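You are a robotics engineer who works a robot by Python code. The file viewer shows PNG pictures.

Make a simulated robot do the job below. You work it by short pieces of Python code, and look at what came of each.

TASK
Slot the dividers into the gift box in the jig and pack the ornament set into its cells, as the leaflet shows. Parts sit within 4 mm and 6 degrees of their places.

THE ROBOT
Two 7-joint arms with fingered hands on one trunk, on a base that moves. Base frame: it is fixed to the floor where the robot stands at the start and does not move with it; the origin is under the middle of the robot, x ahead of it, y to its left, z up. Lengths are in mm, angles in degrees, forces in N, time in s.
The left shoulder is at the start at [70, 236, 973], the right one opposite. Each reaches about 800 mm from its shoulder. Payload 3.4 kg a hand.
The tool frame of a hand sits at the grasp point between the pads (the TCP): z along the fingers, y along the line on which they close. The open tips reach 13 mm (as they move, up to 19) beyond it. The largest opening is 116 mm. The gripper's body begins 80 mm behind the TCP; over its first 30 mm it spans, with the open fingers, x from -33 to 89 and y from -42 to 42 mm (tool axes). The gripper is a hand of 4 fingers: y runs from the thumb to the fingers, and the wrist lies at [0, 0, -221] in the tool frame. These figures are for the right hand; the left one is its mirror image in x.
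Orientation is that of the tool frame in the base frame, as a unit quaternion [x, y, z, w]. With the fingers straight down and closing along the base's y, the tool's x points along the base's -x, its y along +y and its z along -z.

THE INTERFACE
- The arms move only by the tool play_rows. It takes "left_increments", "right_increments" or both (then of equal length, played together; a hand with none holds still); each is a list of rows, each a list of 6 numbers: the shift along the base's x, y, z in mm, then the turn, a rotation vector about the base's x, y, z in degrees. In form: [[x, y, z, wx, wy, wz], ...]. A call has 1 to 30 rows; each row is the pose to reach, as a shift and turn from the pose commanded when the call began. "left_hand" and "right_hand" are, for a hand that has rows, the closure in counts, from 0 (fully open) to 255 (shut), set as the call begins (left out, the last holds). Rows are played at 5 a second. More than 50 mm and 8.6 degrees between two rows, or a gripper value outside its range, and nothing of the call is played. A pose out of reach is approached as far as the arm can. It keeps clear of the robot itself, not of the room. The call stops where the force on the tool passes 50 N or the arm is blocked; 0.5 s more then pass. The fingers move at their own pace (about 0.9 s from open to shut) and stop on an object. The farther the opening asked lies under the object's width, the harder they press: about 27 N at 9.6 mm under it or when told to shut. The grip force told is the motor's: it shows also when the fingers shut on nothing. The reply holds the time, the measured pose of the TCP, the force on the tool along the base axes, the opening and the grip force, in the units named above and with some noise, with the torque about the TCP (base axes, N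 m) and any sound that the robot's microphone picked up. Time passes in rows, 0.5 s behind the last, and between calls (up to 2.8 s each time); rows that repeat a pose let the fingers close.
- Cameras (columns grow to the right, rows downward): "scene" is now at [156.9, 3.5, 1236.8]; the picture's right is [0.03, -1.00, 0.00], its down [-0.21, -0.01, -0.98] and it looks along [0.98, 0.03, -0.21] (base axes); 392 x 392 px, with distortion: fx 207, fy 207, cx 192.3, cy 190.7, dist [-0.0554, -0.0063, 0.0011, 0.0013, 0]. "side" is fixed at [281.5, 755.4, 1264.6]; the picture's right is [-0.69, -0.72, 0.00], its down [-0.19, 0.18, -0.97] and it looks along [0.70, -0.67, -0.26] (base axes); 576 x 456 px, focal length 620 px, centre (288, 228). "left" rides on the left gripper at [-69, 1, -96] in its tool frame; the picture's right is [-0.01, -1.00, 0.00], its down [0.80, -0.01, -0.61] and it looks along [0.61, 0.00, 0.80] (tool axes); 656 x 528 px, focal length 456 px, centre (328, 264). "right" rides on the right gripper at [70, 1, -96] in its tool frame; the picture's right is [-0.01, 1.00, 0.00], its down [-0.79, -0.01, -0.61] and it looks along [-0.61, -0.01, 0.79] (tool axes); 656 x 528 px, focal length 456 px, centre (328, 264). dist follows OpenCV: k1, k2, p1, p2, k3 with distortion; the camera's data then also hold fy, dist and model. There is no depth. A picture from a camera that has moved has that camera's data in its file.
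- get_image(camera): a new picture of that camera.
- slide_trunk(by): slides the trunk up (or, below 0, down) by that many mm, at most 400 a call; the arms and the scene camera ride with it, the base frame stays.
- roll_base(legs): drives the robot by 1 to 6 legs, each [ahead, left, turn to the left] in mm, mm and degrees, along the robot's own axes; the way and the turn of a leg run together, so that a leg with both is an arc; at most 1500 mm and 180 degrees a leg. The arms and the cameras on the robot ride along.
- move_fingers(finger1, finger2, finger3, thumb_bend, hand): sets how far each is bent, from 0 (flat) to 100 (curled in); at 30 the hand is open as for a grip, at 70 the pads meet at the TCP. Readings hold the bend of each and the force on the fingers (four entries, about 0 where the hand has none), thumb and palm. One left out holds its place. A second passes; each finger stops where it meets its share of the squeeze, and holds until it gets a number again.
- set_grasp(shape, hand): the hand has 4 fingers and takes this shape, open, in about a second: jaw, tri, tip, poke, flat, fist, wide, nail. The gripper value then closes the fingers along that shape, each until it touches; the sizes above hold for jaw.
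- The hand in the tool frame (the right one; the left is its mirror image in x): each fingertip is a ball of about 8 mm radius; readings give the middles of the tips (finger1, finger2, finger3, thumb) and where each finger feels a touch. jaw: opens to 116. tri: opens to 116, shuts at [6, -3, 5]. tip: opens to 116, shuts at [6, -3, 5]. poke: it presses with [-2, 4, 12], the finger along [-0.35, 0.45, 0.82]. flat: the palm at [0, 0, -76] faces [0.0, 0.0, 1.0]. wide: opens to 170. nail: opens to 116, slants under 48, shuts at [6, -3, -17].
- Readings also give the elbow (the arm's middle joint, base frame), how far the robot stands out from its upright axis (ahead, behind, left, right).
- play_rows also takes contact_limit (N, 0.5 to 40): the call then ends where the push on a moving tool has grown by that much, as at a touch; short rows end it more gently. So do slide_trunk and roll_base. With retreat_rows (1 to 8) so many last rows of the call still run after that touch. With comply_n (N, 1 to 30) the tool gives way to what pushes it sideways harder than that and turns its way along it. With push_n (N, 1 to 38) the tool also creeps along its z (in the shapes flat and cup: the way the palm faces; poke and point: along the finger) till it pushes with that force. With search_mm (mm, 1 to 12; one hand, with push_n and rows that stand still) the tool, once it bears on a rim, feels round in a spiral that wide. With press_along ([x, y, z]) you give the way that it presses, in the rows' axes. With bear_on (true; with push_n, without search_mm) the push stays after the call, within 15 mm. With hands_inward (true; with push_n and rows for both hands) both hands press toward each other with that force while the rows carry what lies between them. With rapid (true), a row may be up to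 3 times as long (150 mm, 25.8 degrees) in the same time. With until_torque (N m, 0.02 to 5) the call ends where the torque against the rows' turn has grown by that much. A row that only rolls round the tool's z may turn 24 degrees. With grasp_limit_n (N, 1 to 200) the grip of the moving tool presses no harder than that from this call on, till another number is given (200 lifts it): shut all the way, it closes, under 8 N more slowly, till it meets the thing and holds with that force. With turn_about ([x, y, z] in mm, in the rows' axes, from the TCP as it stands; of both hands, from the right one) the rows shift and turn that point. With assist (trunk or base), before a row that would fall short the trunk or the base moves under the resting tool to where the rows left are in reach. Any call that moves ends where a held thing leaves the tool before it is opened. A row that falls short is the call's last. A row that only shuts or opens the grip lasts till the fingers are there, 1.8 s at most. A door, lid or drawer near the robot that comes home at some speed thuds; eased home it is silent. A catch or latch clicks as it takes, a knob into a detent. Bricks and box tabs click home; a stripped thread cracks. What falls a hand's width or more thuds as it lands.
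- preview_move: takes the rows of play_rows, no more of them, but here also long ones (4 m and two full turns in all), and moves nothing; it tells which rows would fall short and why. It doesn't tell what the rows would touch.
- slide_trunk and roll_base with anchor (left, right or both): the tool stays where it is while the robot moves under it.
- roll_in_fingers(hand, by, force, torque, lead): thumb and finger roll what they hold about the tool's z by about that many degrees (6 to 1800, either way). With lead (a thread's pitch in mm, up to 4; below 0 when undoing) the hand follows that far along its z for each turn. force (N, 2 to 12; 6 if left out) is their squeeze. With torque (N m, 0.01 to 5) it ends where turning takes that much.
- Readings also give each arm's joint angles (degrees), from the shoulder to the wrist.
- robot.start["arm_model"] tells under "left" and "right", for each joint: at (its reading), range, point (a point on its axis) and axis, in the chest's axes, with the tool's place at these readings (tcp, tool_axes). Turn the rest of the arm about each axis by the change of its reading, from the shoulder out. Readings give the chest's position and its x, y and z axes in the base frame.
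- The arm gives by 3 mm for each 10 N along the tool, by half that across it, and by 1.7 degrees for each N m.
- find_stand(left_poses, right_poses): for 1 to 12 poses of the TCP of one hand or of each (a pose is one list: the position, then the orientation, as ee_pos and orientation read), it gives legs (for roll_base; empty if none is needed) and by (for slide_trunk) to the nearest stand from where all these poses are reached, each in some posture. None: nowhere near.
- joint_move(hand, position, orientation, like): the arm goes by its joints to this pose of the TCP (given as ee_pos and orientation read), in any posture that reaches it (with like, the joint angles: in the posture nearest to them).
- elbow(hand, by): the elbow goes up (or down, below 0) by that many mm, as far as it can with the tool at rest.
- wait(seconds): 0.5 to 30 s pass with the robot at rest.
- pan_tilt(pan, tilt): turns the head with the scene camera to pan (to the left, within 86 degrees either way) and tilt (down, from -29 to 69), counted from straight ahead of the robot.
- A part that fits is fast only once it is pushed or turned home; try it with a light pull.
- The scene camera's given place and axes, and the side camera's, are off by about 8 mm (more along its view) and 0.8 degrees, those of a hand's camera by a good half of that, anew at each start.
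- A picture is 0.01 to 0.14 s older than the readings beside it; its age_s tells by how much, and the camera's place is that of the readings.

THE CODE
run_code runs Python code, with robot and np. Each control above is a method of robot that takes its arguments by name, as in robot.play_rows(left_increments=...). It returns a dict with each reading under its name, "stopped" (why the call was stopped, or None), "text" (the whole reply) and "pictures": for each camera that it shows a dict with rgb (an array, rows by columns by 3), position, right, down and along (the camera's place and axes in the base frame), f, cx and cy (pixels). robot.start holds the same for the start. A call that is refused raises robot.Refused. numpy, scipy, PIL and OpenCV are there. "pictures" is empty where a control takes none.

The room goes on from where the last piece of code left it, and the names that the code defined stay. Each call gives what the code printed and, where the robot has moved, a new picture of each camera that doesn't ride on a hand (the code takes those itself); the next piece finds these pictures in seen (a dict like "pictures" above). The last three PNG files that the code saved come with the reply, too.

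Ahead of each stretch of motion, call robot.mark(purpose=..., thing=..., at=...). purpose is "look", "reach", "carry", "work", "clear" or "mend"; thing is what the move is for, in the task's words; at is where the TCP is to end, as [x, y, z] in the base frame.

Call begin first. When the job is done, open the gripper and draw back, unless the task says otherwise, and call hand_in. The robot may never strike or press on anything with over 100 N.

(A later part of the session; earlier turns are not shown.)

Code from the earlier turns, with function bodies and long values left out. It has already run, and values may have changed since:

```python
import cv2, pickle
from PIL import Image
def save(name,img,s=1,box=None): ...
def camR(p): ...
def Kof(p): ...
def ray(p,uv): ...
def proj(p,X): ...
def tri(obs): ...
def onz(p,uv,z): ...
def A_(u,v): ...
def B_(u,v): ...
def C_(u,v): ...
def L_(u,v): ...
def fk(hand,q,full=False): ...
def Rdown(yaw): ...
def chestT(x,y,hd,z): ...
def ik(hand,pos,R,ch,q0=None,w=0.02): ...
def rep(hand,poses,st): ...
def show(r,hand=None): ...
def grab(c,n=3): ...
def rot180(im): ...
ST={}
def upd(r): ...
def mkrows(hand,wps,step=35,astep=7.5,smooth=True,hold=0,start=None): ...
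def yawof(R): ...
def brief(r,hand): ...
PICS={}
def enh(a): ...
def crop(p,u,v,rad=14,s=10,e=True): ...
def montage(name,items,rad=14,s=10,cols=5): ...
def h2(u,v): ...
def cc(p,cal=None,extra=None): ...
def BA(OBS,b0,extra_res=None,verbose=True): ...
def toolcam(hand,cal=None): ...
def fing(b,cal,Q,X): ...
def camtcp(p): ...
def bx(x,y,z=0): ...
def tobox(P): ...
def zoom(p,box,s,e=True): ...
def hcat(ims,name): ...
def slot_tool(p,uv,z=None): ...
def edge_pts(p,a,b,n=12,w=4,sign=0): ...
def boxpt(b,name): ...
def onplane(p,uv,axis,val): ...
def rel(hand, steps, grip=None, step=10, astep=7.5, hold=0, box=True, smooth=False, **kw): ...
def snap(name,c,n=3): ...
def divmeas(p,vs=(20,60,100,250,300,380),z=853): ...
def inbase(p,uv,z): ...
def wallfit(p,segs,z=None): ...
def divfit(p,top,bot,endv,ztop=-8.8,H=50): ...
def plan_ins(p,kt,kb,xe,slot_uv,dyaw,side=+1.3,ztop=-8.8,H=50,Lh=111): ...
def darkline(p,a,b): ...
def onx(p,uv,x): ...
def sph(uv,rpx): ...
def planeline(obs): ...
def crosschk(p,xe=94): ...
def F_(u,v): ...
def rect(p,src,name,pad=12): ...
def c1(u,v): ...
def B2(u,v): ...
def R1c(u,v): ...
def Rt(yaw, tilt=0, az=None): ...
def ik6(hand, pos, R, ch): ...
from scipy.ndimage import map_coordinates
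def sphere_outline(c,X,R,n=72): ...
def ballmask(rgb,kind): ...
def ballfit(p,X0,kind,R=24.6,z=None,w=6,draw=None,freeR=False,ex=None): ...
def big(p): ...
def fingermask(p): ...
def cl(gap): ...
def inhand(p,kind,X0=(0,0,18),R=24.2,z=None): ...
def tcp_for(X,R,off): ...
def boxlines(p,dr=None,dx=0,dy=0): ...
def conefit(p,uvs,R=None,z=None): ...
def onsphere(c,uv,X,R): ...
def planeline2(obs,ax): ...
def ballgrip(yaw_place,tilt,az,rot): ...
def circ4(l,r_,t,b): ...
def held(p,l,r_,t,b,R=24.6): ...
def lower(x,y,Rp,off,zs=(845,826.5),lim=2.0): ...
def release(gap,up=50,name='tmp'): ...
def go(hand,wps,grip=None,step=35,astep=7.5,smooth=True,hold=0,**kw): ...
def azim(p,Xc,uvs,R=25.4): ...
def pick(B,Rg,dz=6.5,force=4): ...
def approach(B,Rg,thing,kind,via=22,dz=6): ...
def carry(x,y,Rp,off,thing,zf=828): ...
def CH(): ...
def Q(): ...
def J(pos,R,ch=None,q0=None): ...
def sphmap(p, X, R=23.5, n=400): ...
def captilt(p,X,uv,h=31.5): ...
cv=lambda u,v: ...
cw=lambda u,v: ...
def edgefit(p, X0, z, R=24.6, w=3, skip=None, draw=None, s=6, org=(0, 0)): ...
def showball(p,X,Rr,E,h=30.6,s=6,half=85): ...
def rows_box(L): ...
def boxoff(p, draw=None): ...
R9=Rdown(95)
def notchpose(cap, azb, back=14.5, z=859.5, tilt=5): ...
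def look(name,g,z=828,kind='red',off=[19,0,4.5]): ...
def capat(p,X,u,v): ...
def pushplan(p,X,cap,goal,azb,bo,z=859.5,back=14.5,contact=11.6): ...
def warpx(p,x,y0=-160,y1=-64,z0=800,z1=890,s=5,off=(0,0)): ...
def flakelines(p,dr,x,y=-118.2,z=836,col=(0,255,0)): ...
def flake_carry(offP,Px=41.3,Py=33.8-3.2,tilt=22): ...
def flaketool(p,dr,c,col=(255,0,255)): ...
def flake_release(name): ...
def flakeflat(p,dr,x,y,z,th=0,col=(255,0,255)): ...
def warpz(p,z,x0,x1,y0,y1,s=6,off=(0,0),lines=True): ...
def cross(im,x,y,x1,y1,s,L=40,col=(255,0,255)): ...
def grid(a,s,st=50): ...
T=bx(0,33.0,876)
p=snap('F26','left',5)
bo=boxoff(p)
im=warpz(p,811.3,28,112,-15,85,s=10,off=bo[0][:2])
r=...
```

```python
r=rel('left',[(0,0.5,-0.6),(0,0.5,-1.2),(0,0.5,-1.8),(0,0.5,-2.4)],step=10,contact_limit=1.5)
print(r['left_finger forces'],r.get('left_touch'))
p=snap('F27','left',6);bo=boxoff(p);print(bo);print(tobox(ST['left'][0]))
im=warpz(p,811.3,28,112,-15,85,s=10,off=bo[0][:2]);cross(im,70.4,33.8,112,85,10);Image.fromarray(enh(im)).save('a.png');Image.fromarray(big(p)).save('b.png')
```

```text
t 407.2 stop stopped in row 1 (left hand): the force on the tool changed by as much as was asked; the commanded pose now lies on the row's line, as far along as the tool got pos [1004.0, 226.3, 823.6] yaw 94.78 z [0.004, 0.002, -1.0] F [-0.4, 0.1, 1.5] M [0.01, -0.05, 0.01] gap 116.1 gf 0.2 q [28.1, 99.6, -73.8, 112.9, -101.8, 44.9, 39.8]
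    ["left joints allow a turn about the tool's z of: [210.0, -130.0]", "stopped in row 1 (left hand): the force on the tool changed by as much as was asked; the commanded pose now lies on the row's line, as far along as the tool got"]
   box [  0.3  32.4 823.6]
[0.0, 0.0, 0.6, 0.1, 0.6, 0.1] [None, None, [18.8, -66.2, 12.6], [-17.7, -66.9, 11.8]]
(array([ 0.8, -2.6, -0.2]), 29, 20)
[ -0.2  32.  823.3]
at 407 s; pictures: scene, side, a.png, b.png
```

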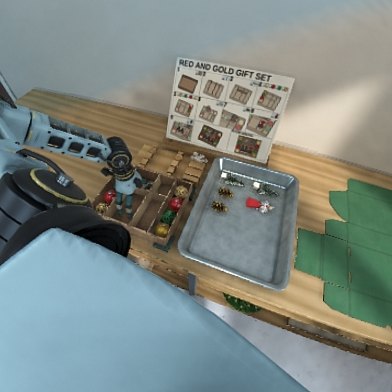

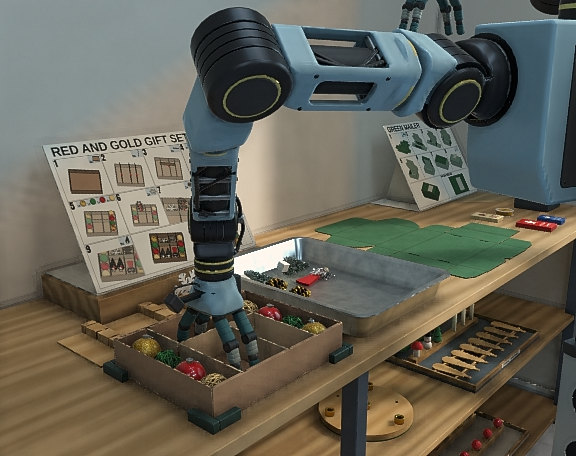

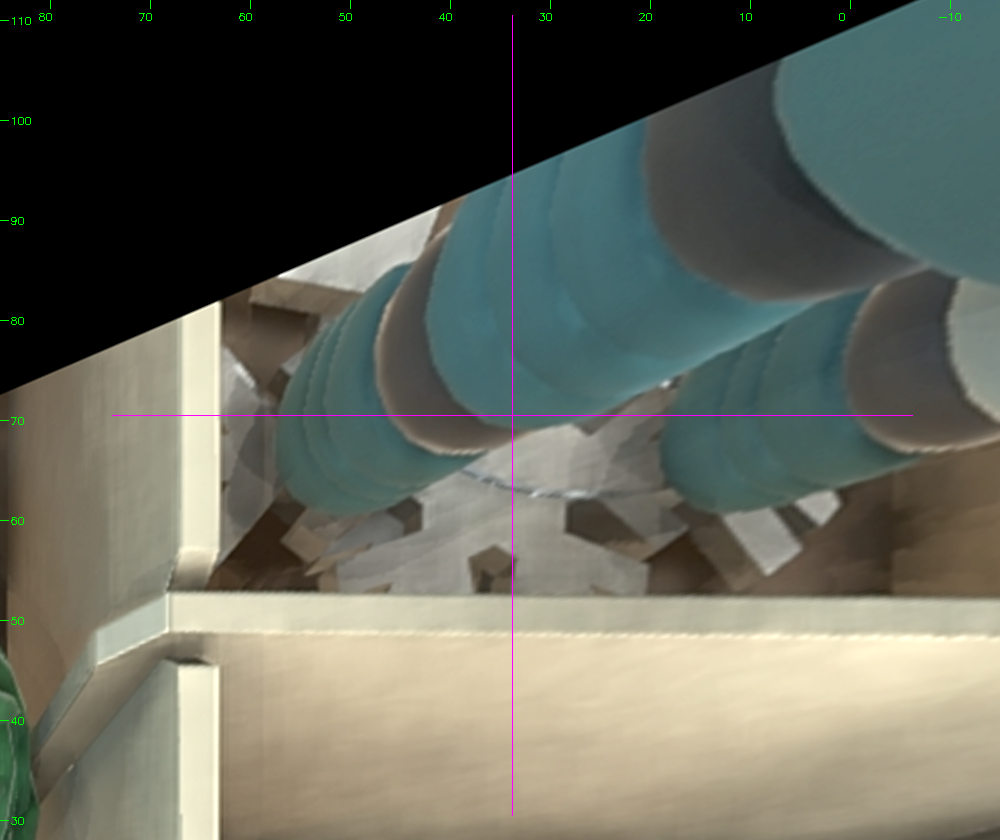

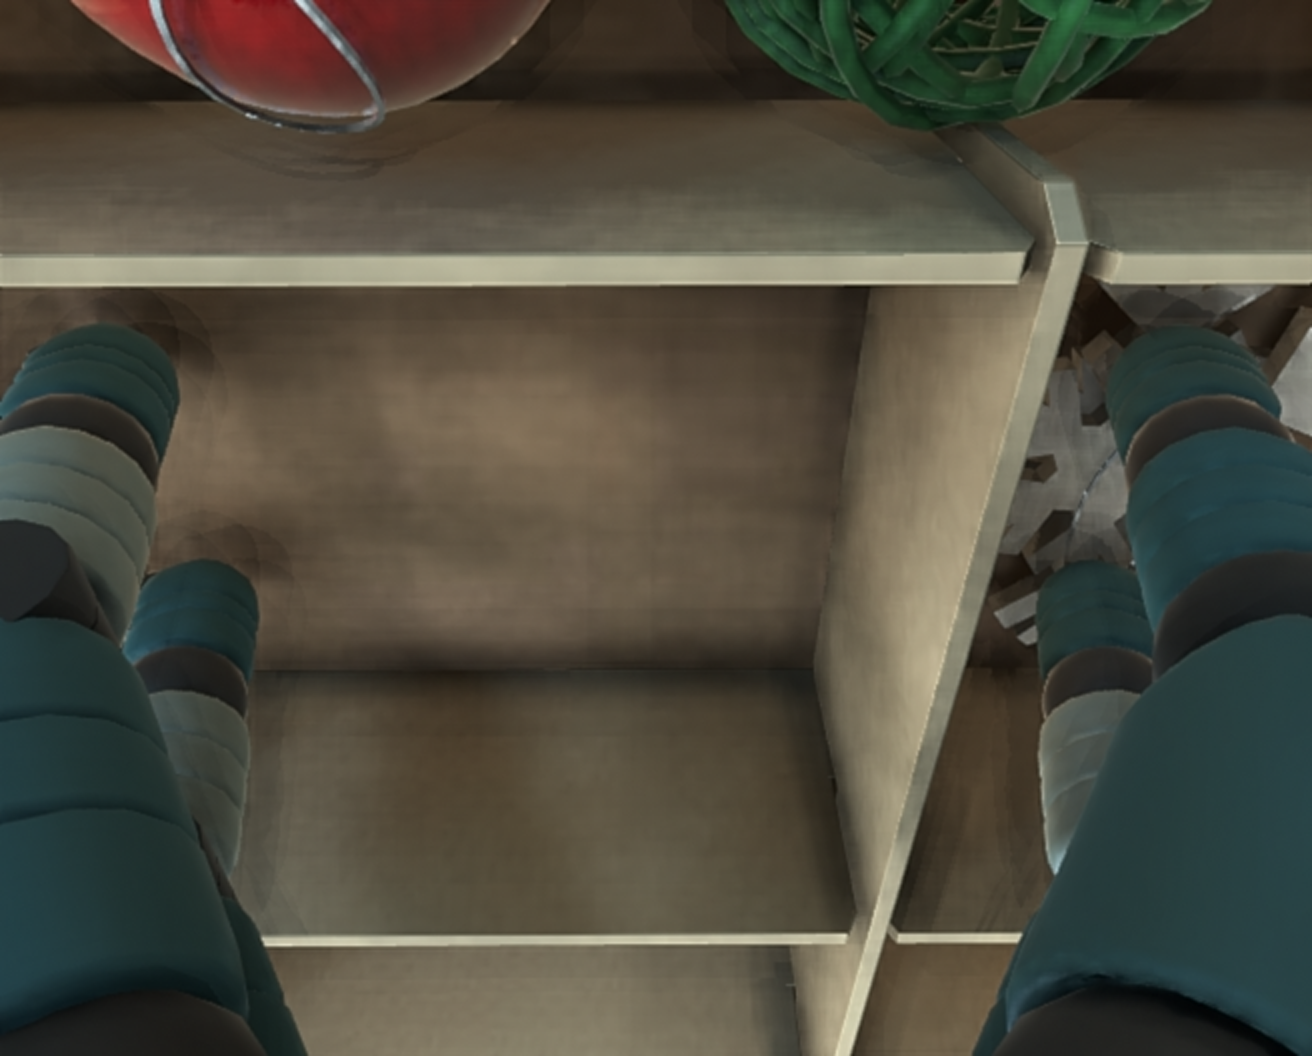

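```python
r=rel('left',[(1.2,-0.4,0),(2.5,-0.8,0),(3.8,-1.2,0),(5,-1.5,0)],step=10,contact_limit=4)
print(r['left_finger forces'],r.get('left_touch'))
p=snap('F28','left',6);bo=boxoff(p);print(bo);print(tobox(ST['left'][0]))
Image.fromarray(np.hstack([np.array(zoom(PICS[n],(480,130,656,340),4)) for n in ['F27','F28']])).save('a.png')
```

```text
t 408.1 stop None pos [1007.7, 224.6, 822.6] yaw 94.78 z [0.001, 0.001, -1.0] F [-0.4, 0.3, 0.6] M [0.0, -0.05, -0.03] gap 113.9 gf 0.0 q [28.3, 98.8, -73.3, 112.1, -101.4, 45.7, 39.5]
    ["left joints allow a turn about the tool's z of: [210.0, -130.0]"]
   box [  3.9  30.4 822.6]
[0.0, 0.1, 0.7, 0.0, 0.2, 0.0] [None, None, [18.7, -66.0, 12.0], None]
(array([ 0.6, -3.8, -0.2]), 27, 20)
[  3.8  29.9 823. ]
at 408 s; pictures: scene, side, a.png
```

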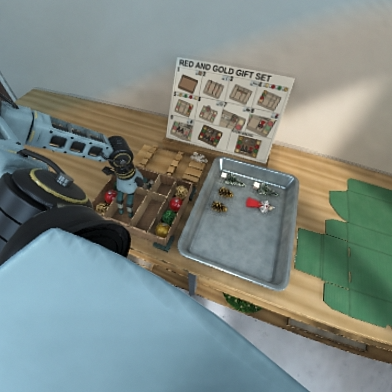

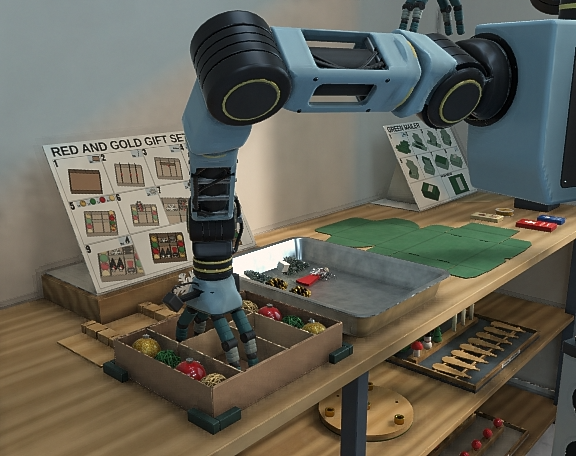

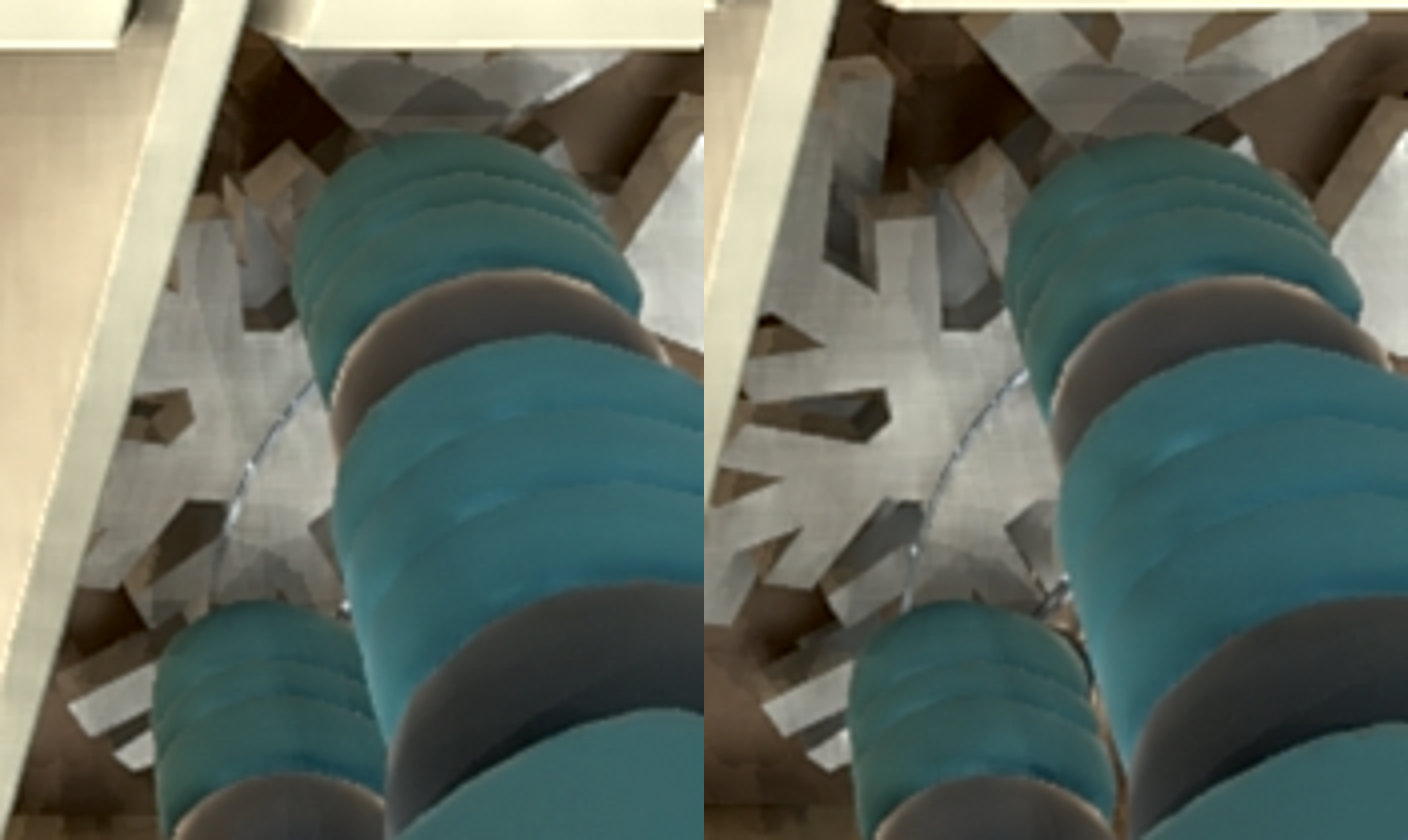

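```python
q=PICS['F11'];b=boxoff(q)[0];im=warpz(q,807.3,69.4-40,69.4+40,35.7-40,35.7+40,s=10,off=b[:2],lines=False)
hsv=cv2.cvtColor(im,cv2.COLOR_RGB2HSV);m=((hsv[...,1]<45)&(hsv[...,2]>75)).astype(np.uint8)
# one clean sector, mirrored and turned
yy,xx=np.mgrid[:800,:800];X=(400-yy)/10;Y=(400-xx)/10;ang=np.degrees(np.arctan2(Y,X));rr=np.hypot(X,Y)
a2=np.abs((ang-30+30)%60-30)
acc=np.zeros((800,800))
for base,sg in [(30,1),(30,-1),(-30,1),(-30,-1),(90,1),(90,-1)]:
    aa=np.radians(base+sg*a2);acc+=map_coordinates(m.astype(float),[400-rr*np.cos(aa)*10,400-rr*np.sin(aa)*10],order=1)
M=((acc/6>0.5)&(rr<37)).astype(np.uint8)
cs,_=cv2.findContours(M,cv2.RETR_EXTERNAL,cv2.CHAIN_APPROX_NONE);c=max(cs,key=len);c=cv2.approxPolyDP(c,3,True)[:,0]
FL=np.c_[(400-c[:,1])/10,(400-c[:,0])/10]
def flk(im,x,y,th,x1,y1,s,col):
    a=np.radians(th);P=FL@np.array([[np.cos(a),np.sin(a)],[-np.sin(a),np.cos(a)]])+[x,y]
    cv2.polylines(im,[np.int32(np.c_[(y1-P[:,1])*s,(x1-P[:,0])*s])],True,col,1);return im
b=boxoff(PICS['F28'])[0]
i1=flk(enh(warpz(PICS['F28'],811.3,42,100,-5,72,s=12,off=b[:2])),69.2,35.2,0,100,72,12,(255,0,255))
i2=flk(enh(warpz(PICS['F28'],807.3,42,100,-5,72,s=12,off=b[:2])),71.4,35.6,0,100,72,12,(255,255,0))
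Image.fromarray(i1).save('a.png');Image.fromarray(i2).save('b.png')
```

```text
at 408 s; pictures: a.png, b.png
```

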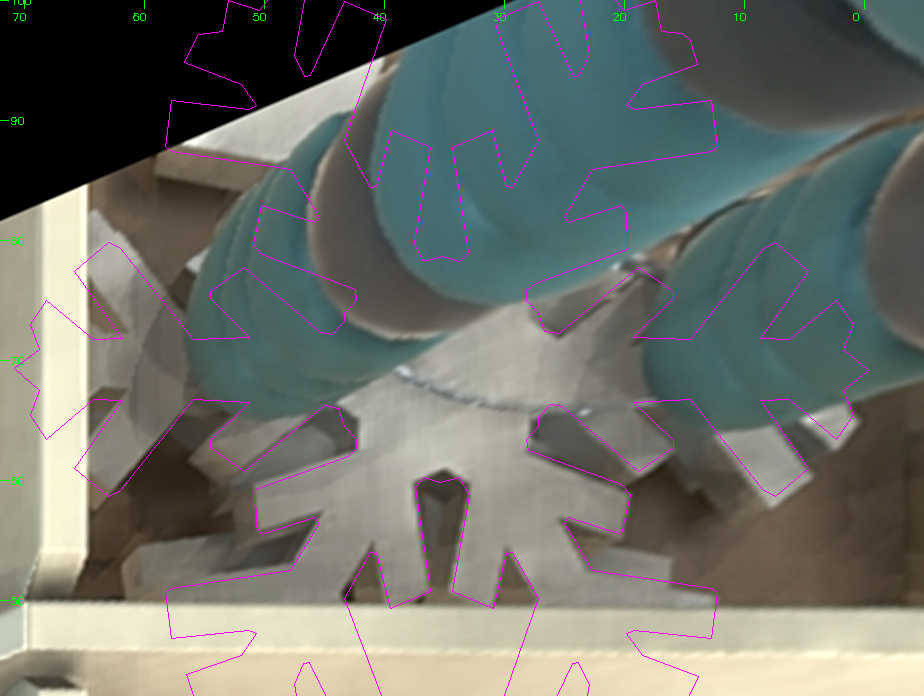

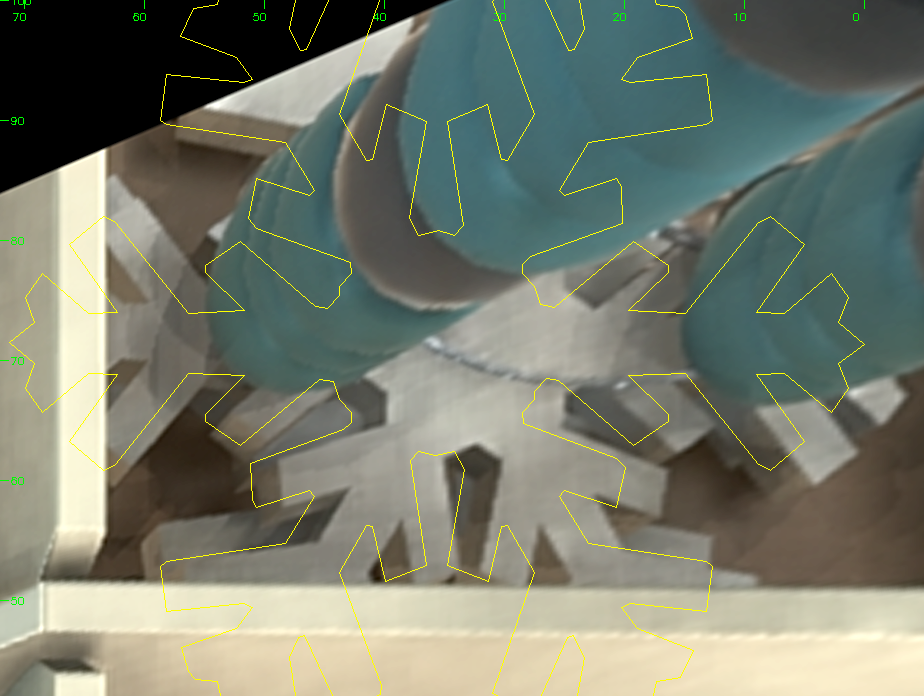

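```python
r=rel('left',[(1.5,0,0),(3,0,0),(4.5,0,0),(6,0,0),(7.3,0,0),(8.6,0,0)],step=10,contact_limit=3)
print(r['left_finger forces'],r.get('left_touch'))
p=snap('F29','left',6);bo=boxoff(p);print(bo);print(tobox(ST['left'][0]));b=bo[0]
i1=flk(enh(warpz(p,811.3,42,110,-5,72,s=12,off=b[:2])),77,35.2,0,110,72,12,(255,0,255))
i2=flk(enh(warpz(p,807.3,42,110,-5,72,s=12,off=b[:2])),77,35.6,0,110,72,12,(255,255,0))
Image.fromarray(i1).save('a.png');Image.fromarray(i2).save('b.png')
```

```text
t 409.2 stop None pos [1017.1, 225.7, 823.8] yaw 94.78 z [0.004, 0.002, -1.0] F [-0.4, 0.1, 2.6] M [0.03, -0.11, 0.03] gap 115.9 gf 0.1 q [28.7, 97.5, -72.5, 110.3, -100.6, 46.8, 38.3]
    ["left joints allow a turn about the tool's z of: [210.0, -130.0]"]
   box [ 13.3  30.7 823.8]
[0.1, 0.1, 0.7, 0.1, 1.0, 0.0] [None, None, [19.1, -66.3, 11.6], [-17.6, -65.6, 12.0]]
(array([ 0.7, -3.1, -0.3]), 13, 20)
[ 13.1  30.6 823.3]
at 410 s; pictures: scene, side, a.png, b.png
```

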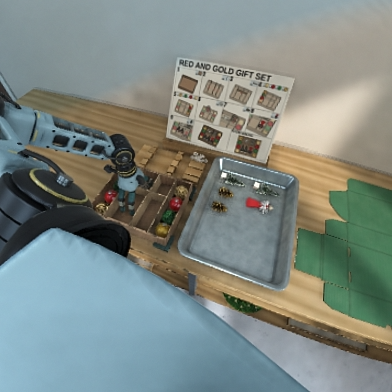

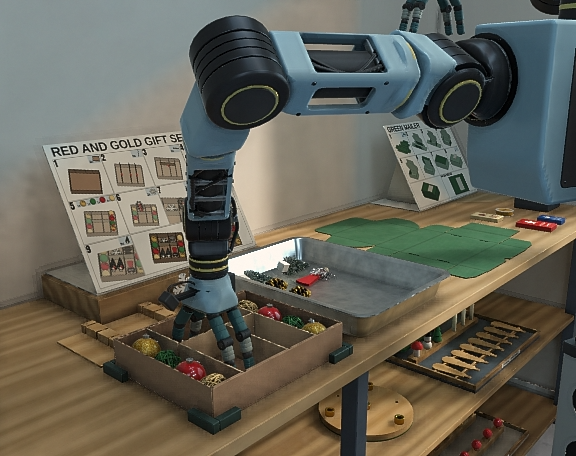

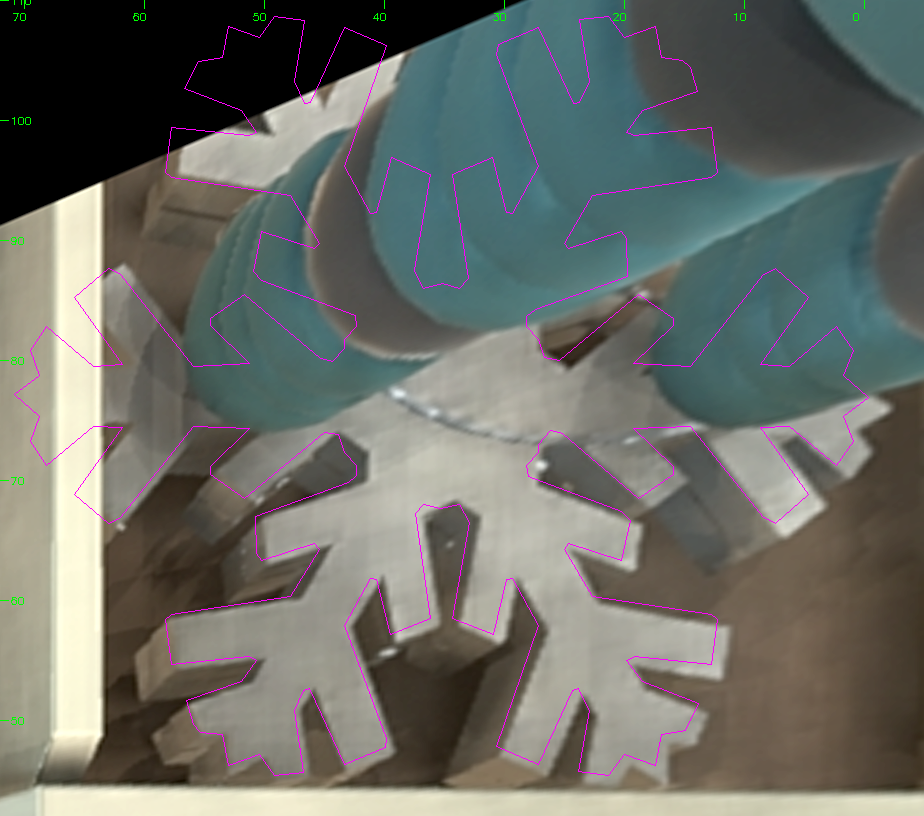

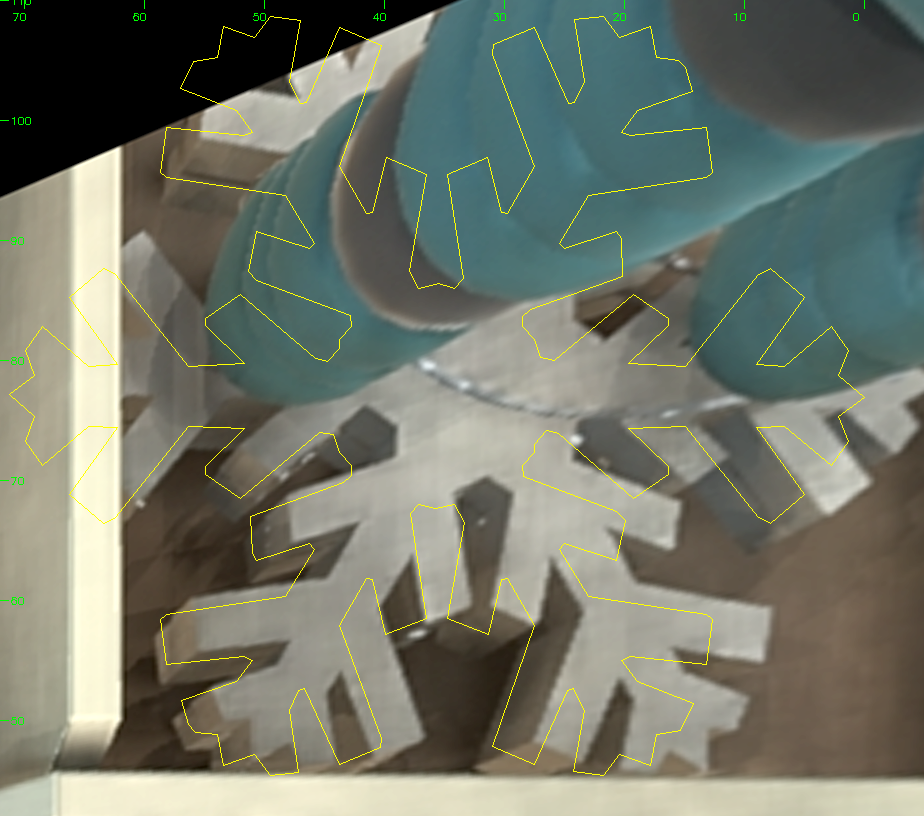

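```python
r=rel('left',[(-1.5,0,0),(-3,0,0),(-4.5,0,0),(-6,0,0),(-7.3,0,0)],step=10,contact_limit=4)
print(r['left_finger forces'],r.get('left_touch'))
p=snap('F30','left',6);bo=boxoff(p);print(bo);print(tobox(ST['left'][0]));b=bo[0]
i1=flk(enh(warpz(p,811.3,42,110,-5,72,s=12,off=b[:2])),70,34,0,110,72,12,(255,0,255))
i2=flk(enh(warpz(p,807.3,42,110,-5,72,s=12,off=b[:2])),70,34,0,110,72,12,(255,255,0))
Image.fromarray(i1).save('a.png');Image.fromarray(i2).save('b.png')
```

```text
t 410.4 stop None pos [1010.8, 226.1, 822.8] yaw 94.78 z [0.004, 0.002, -1.0] F [-0.2, -0.2, 2.1] M [0.01, -0.05, -0.02] gap 116.0 gf 0.0 q [28.3, 98.5, -72.9, 111.6, -101.1, 46.0, 39.0]
    ["left joints allow a turn about the tool's z of: [210.0, -130.0]"]
   box [  7.1  31.6 822.8]
[0.0, 0.0, 0.7, 0.1, 0.4, 0.1] [None, None, [18.6, -67.2, 11.7], [-17.0, -66.0, 10.8]]
(array([ 0.1, -1.7, -0.3]), 29, 19)
[  6.5  31.8 822.6]
at 410 s; pictures: scene, side, a.png, b.png
```

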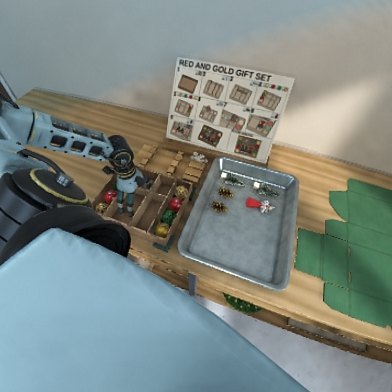

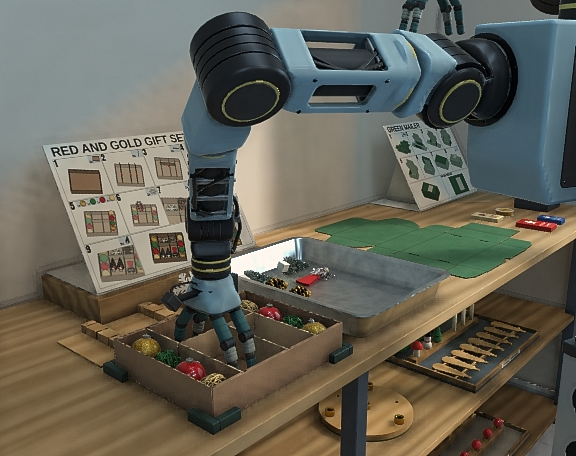

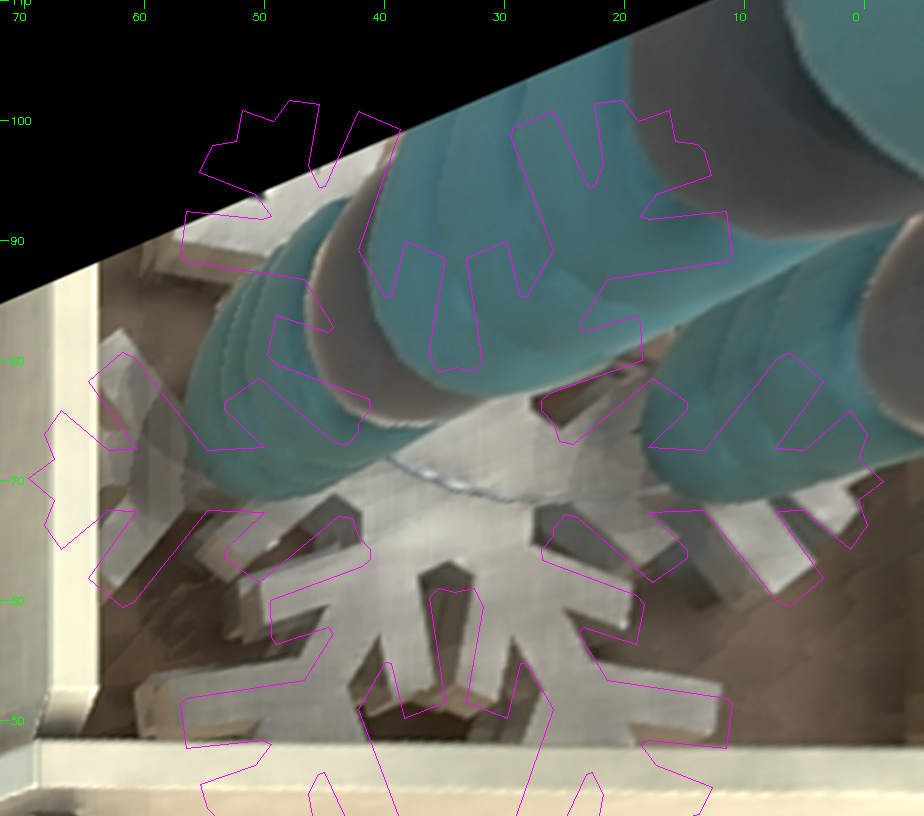

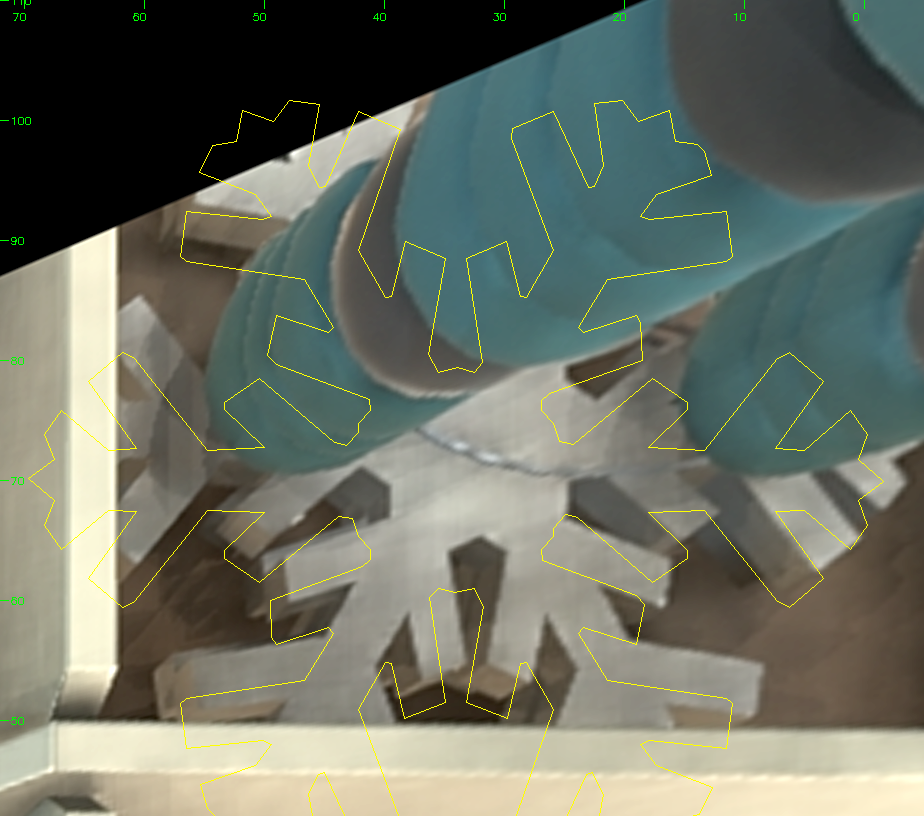

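```python
r=rel('left',[(-1.4,-0.4,0),(-2.8,-0.7,0)],step=10,contact_limit=4)
print(r['left_finger forces'],r.get('left_touch'))
p=snap('F31','left',6);bo=boxoff(p);print(bo);print(tobox(ST['left'][0]));b=bo[0]
i1=flk(enh(warpz(p,811.3,42,110,-5,72,s=12,off=b[:2])),69,34,0,110,72,12,(255,0,255))
i2=flk(enh(warpz(p,807.3,42,110,-5,72,s=12,off=b[:2])),71.2,34,0,110,72,12,(255,255,0))
Image.fromarray(i1).save('a.png');Image.fromarray(i2).save('b.png')
```

```text
t 411.1 stop None pos [1007.8, 224.7, 822.4] yaw 94.78 z [0.004, 0.002, -1.0] F [-0.1, -0.5, 0.7] M [-0.02, -0.1, 0.01] gap 115.8 gf 0.0 q [28.1, 98.7, -73.1, 112.1, -101.6, 45.7, 39.6]
    ["left joints allow a turn about the tool's z of: [210.0, -130.0]"]
   box [  4.   30.5 822.4]
[0.0, 0.0, 0.7, 0.0, 0.6, 0.0] [None, None, [19.1, -65.0, 12.1], [-17.7, -65.6, 12.1]]
(array([-0.3, -3.3, -0.3]), 27, 20)
[  3.3  30.  822.7]
at 411 s; pictures: scene, side, a.png, b.png
```

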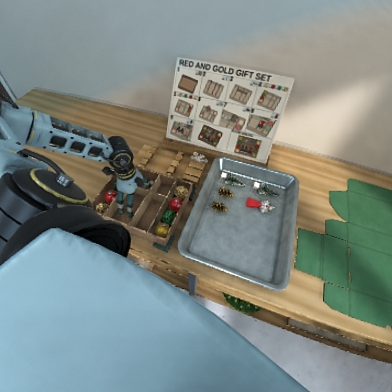

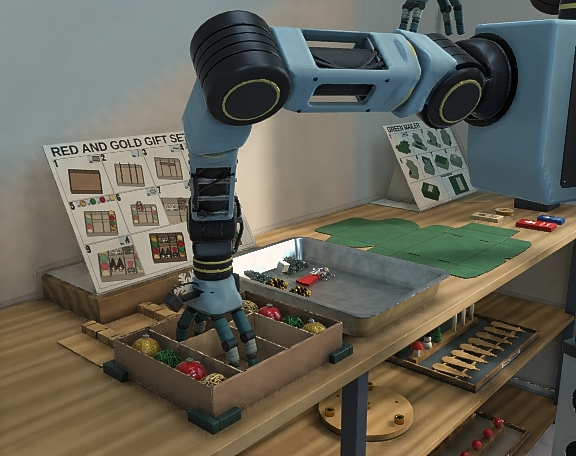

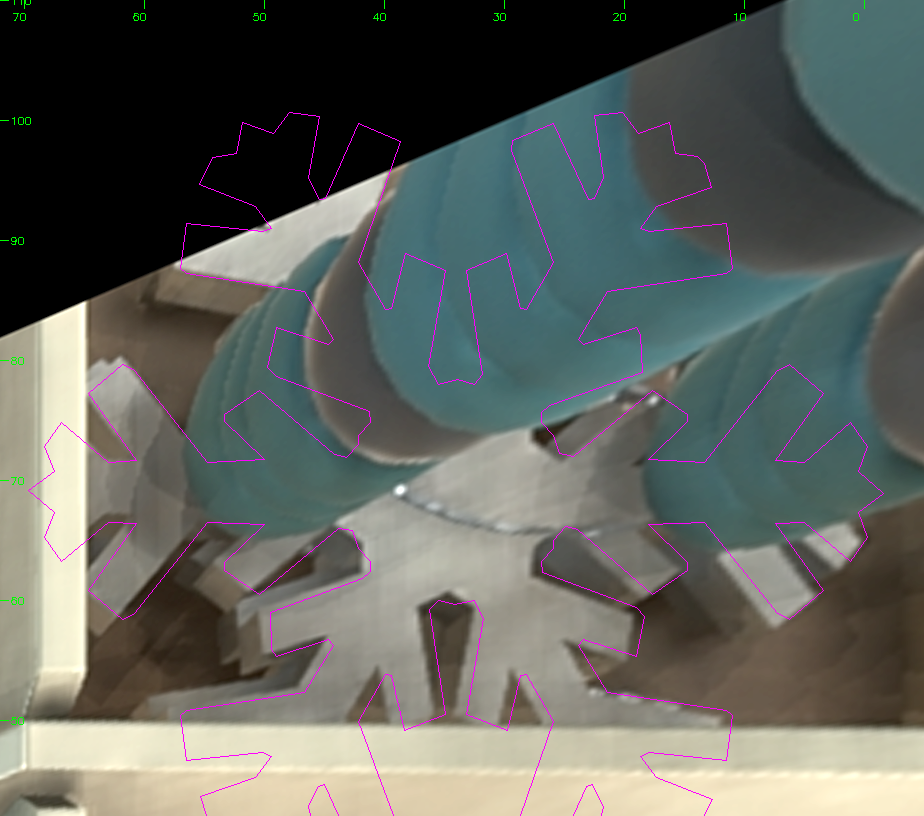

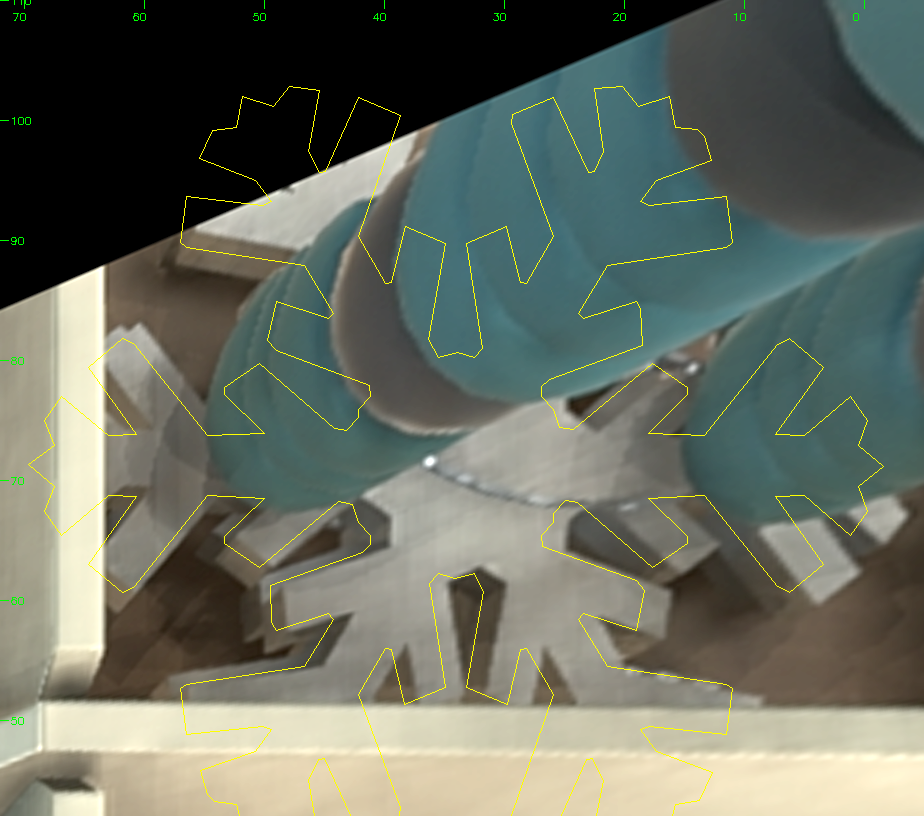

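```python
robot.mark(purpose='clear',thing='snowflake',at=list(ST['left'][0]+[0,0,55]))
r=rel('left',[(0,0,5),(0,0,25),(0,0,55)],step=25)
p=snap('F32','left',4);bo=boxoff(p);print(bo);b=bo[0]
i1=flk(enh(warpz(p,811.3,28,112,-15,85,s=10,off=b[:2])),70,33.8,0,112,85,10,(255,0,255));Image.fromarray(i1).save('a.png')
robot.mark(purpose='reach',thing='snowflake',at=list(bx(249,-118,863)))
r=go('left',[(bx(60,0,900),R9,35),(bx(200,-95,903),R9,42),(bx(248.5,-118,887),R9,22)],grip=cl(18),grasp_limit_n=20)
p=snap('F33','left',5);print(tobox(ST['left'][0]))
dr=big(p);t,Re=ST['left'];dr=flaketool(p,dr,Re.inv().apply(bx(249,-118.2,836)-t));Image.fromarray(dr).save('b.png')
```

```text
t 412.3 stop None pos [1010.1, 223.3, 878.5] yaw 94.78 z [0.001, 0.001, -1.0] F [0.0, 0.4, -0.5] M [0.03, -0.01, -0.03] gap 115.8 gf 0.0 q [30.9, 107.0, -69.3, 118.9, -95.1, 50.5, 37.0]
    ["left joints allow a turn about the tool's z of: [210.0, -130.0]"]
   box [  6.1  28.9 878.5]
(array([ 1.1, -3.3,  0. ]), 49, 24)
t 415.0 stop None pos [1264.6, 100.0, 885.5] yaw 94.78 z [0.0, -0.0, -1.0] F [1.2, 0.0, 0.3] M [-0.01, 0.04, -0.03] gap 16.5 gf 0.1 q [59.4, 44.8, -58.6, 54.3, -112.3, 84.5, 24.6]
    ["left joints allow a turn about the tool's z of: [190.0, -150.0]"]
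[ 248.7 -116.2  885.7]
at 415 s; pictures: scene, side, a.png, b.png
```

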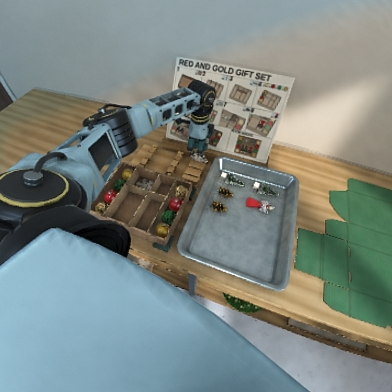

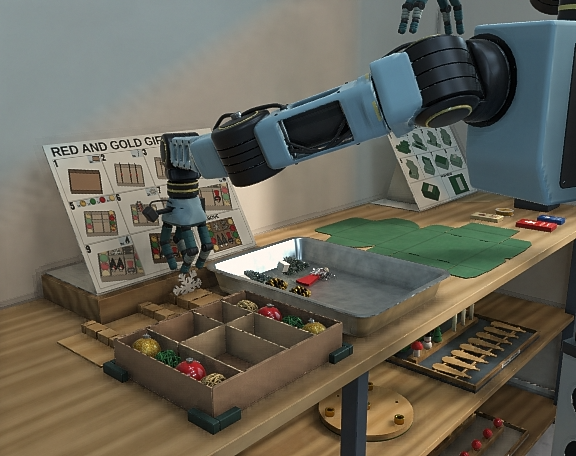

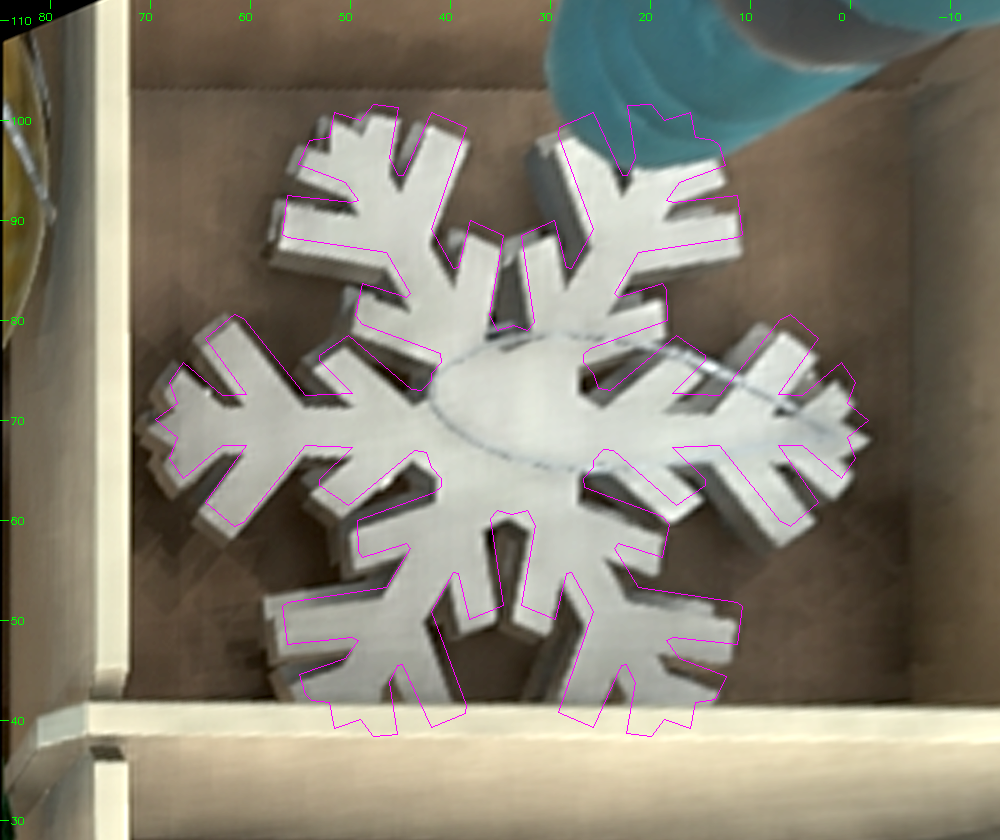

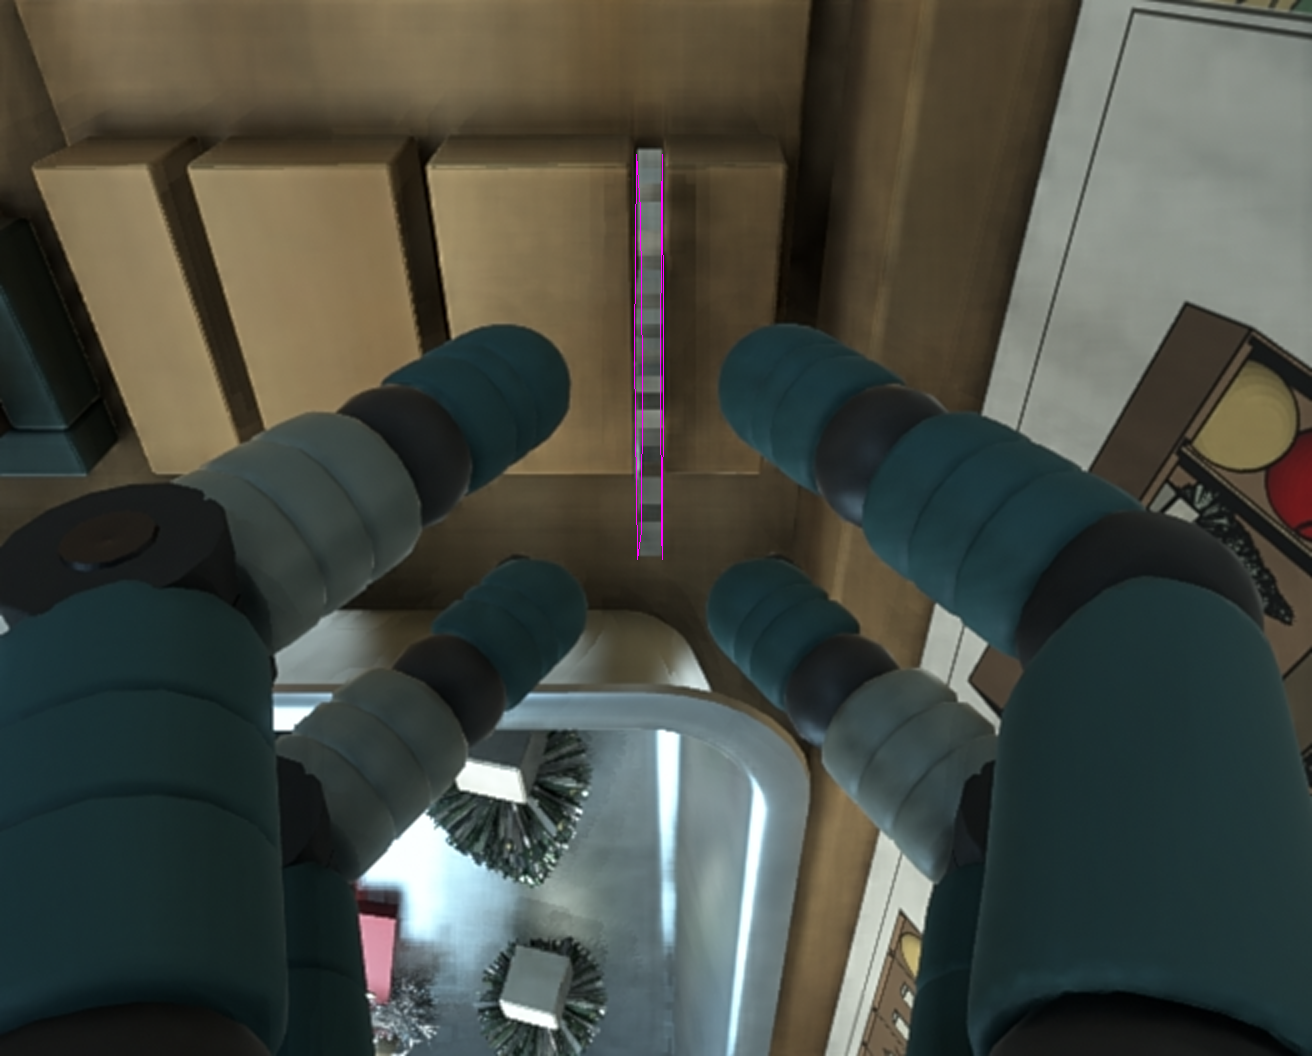

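```python
r=rel('left',[(0.4,-1.5,-12),(0.4,-1.5,-22.5)],step=10,contact_limit=3)
p=snap('F34','left',4);print(tobox(ST['left'][0]))
dr=big(p);t,Re=ST['left'];c=Re.inv().apply(bx(249,-118.2,836)-t);print(c);dr=flaketool(p,dr,c);Image.fromarray(dr).save('b.png')
```

```text
t 416.4 stop None pos [1264.4, 96.1, 862.3] yaw 94.78 z [0.001, 0.001, -1.0] F [-0.2, 0.1, 0.6] M [-0.03, 0.0, -0.01] gap 16.5 gf 0.1 q [58.1, 42.7, -59.2, 51.0, -112.8, 81.4, 23.6]
    ["left joints allow a turn about the tool's z of: [190.0, -150.0]"]
   box [ 248.3 -120.1  862.3]
[ 247.7 -119.6  862.4]
[-1.4 -1.3 26.4]
at 416 s; pictures: scene, side, b.png
```

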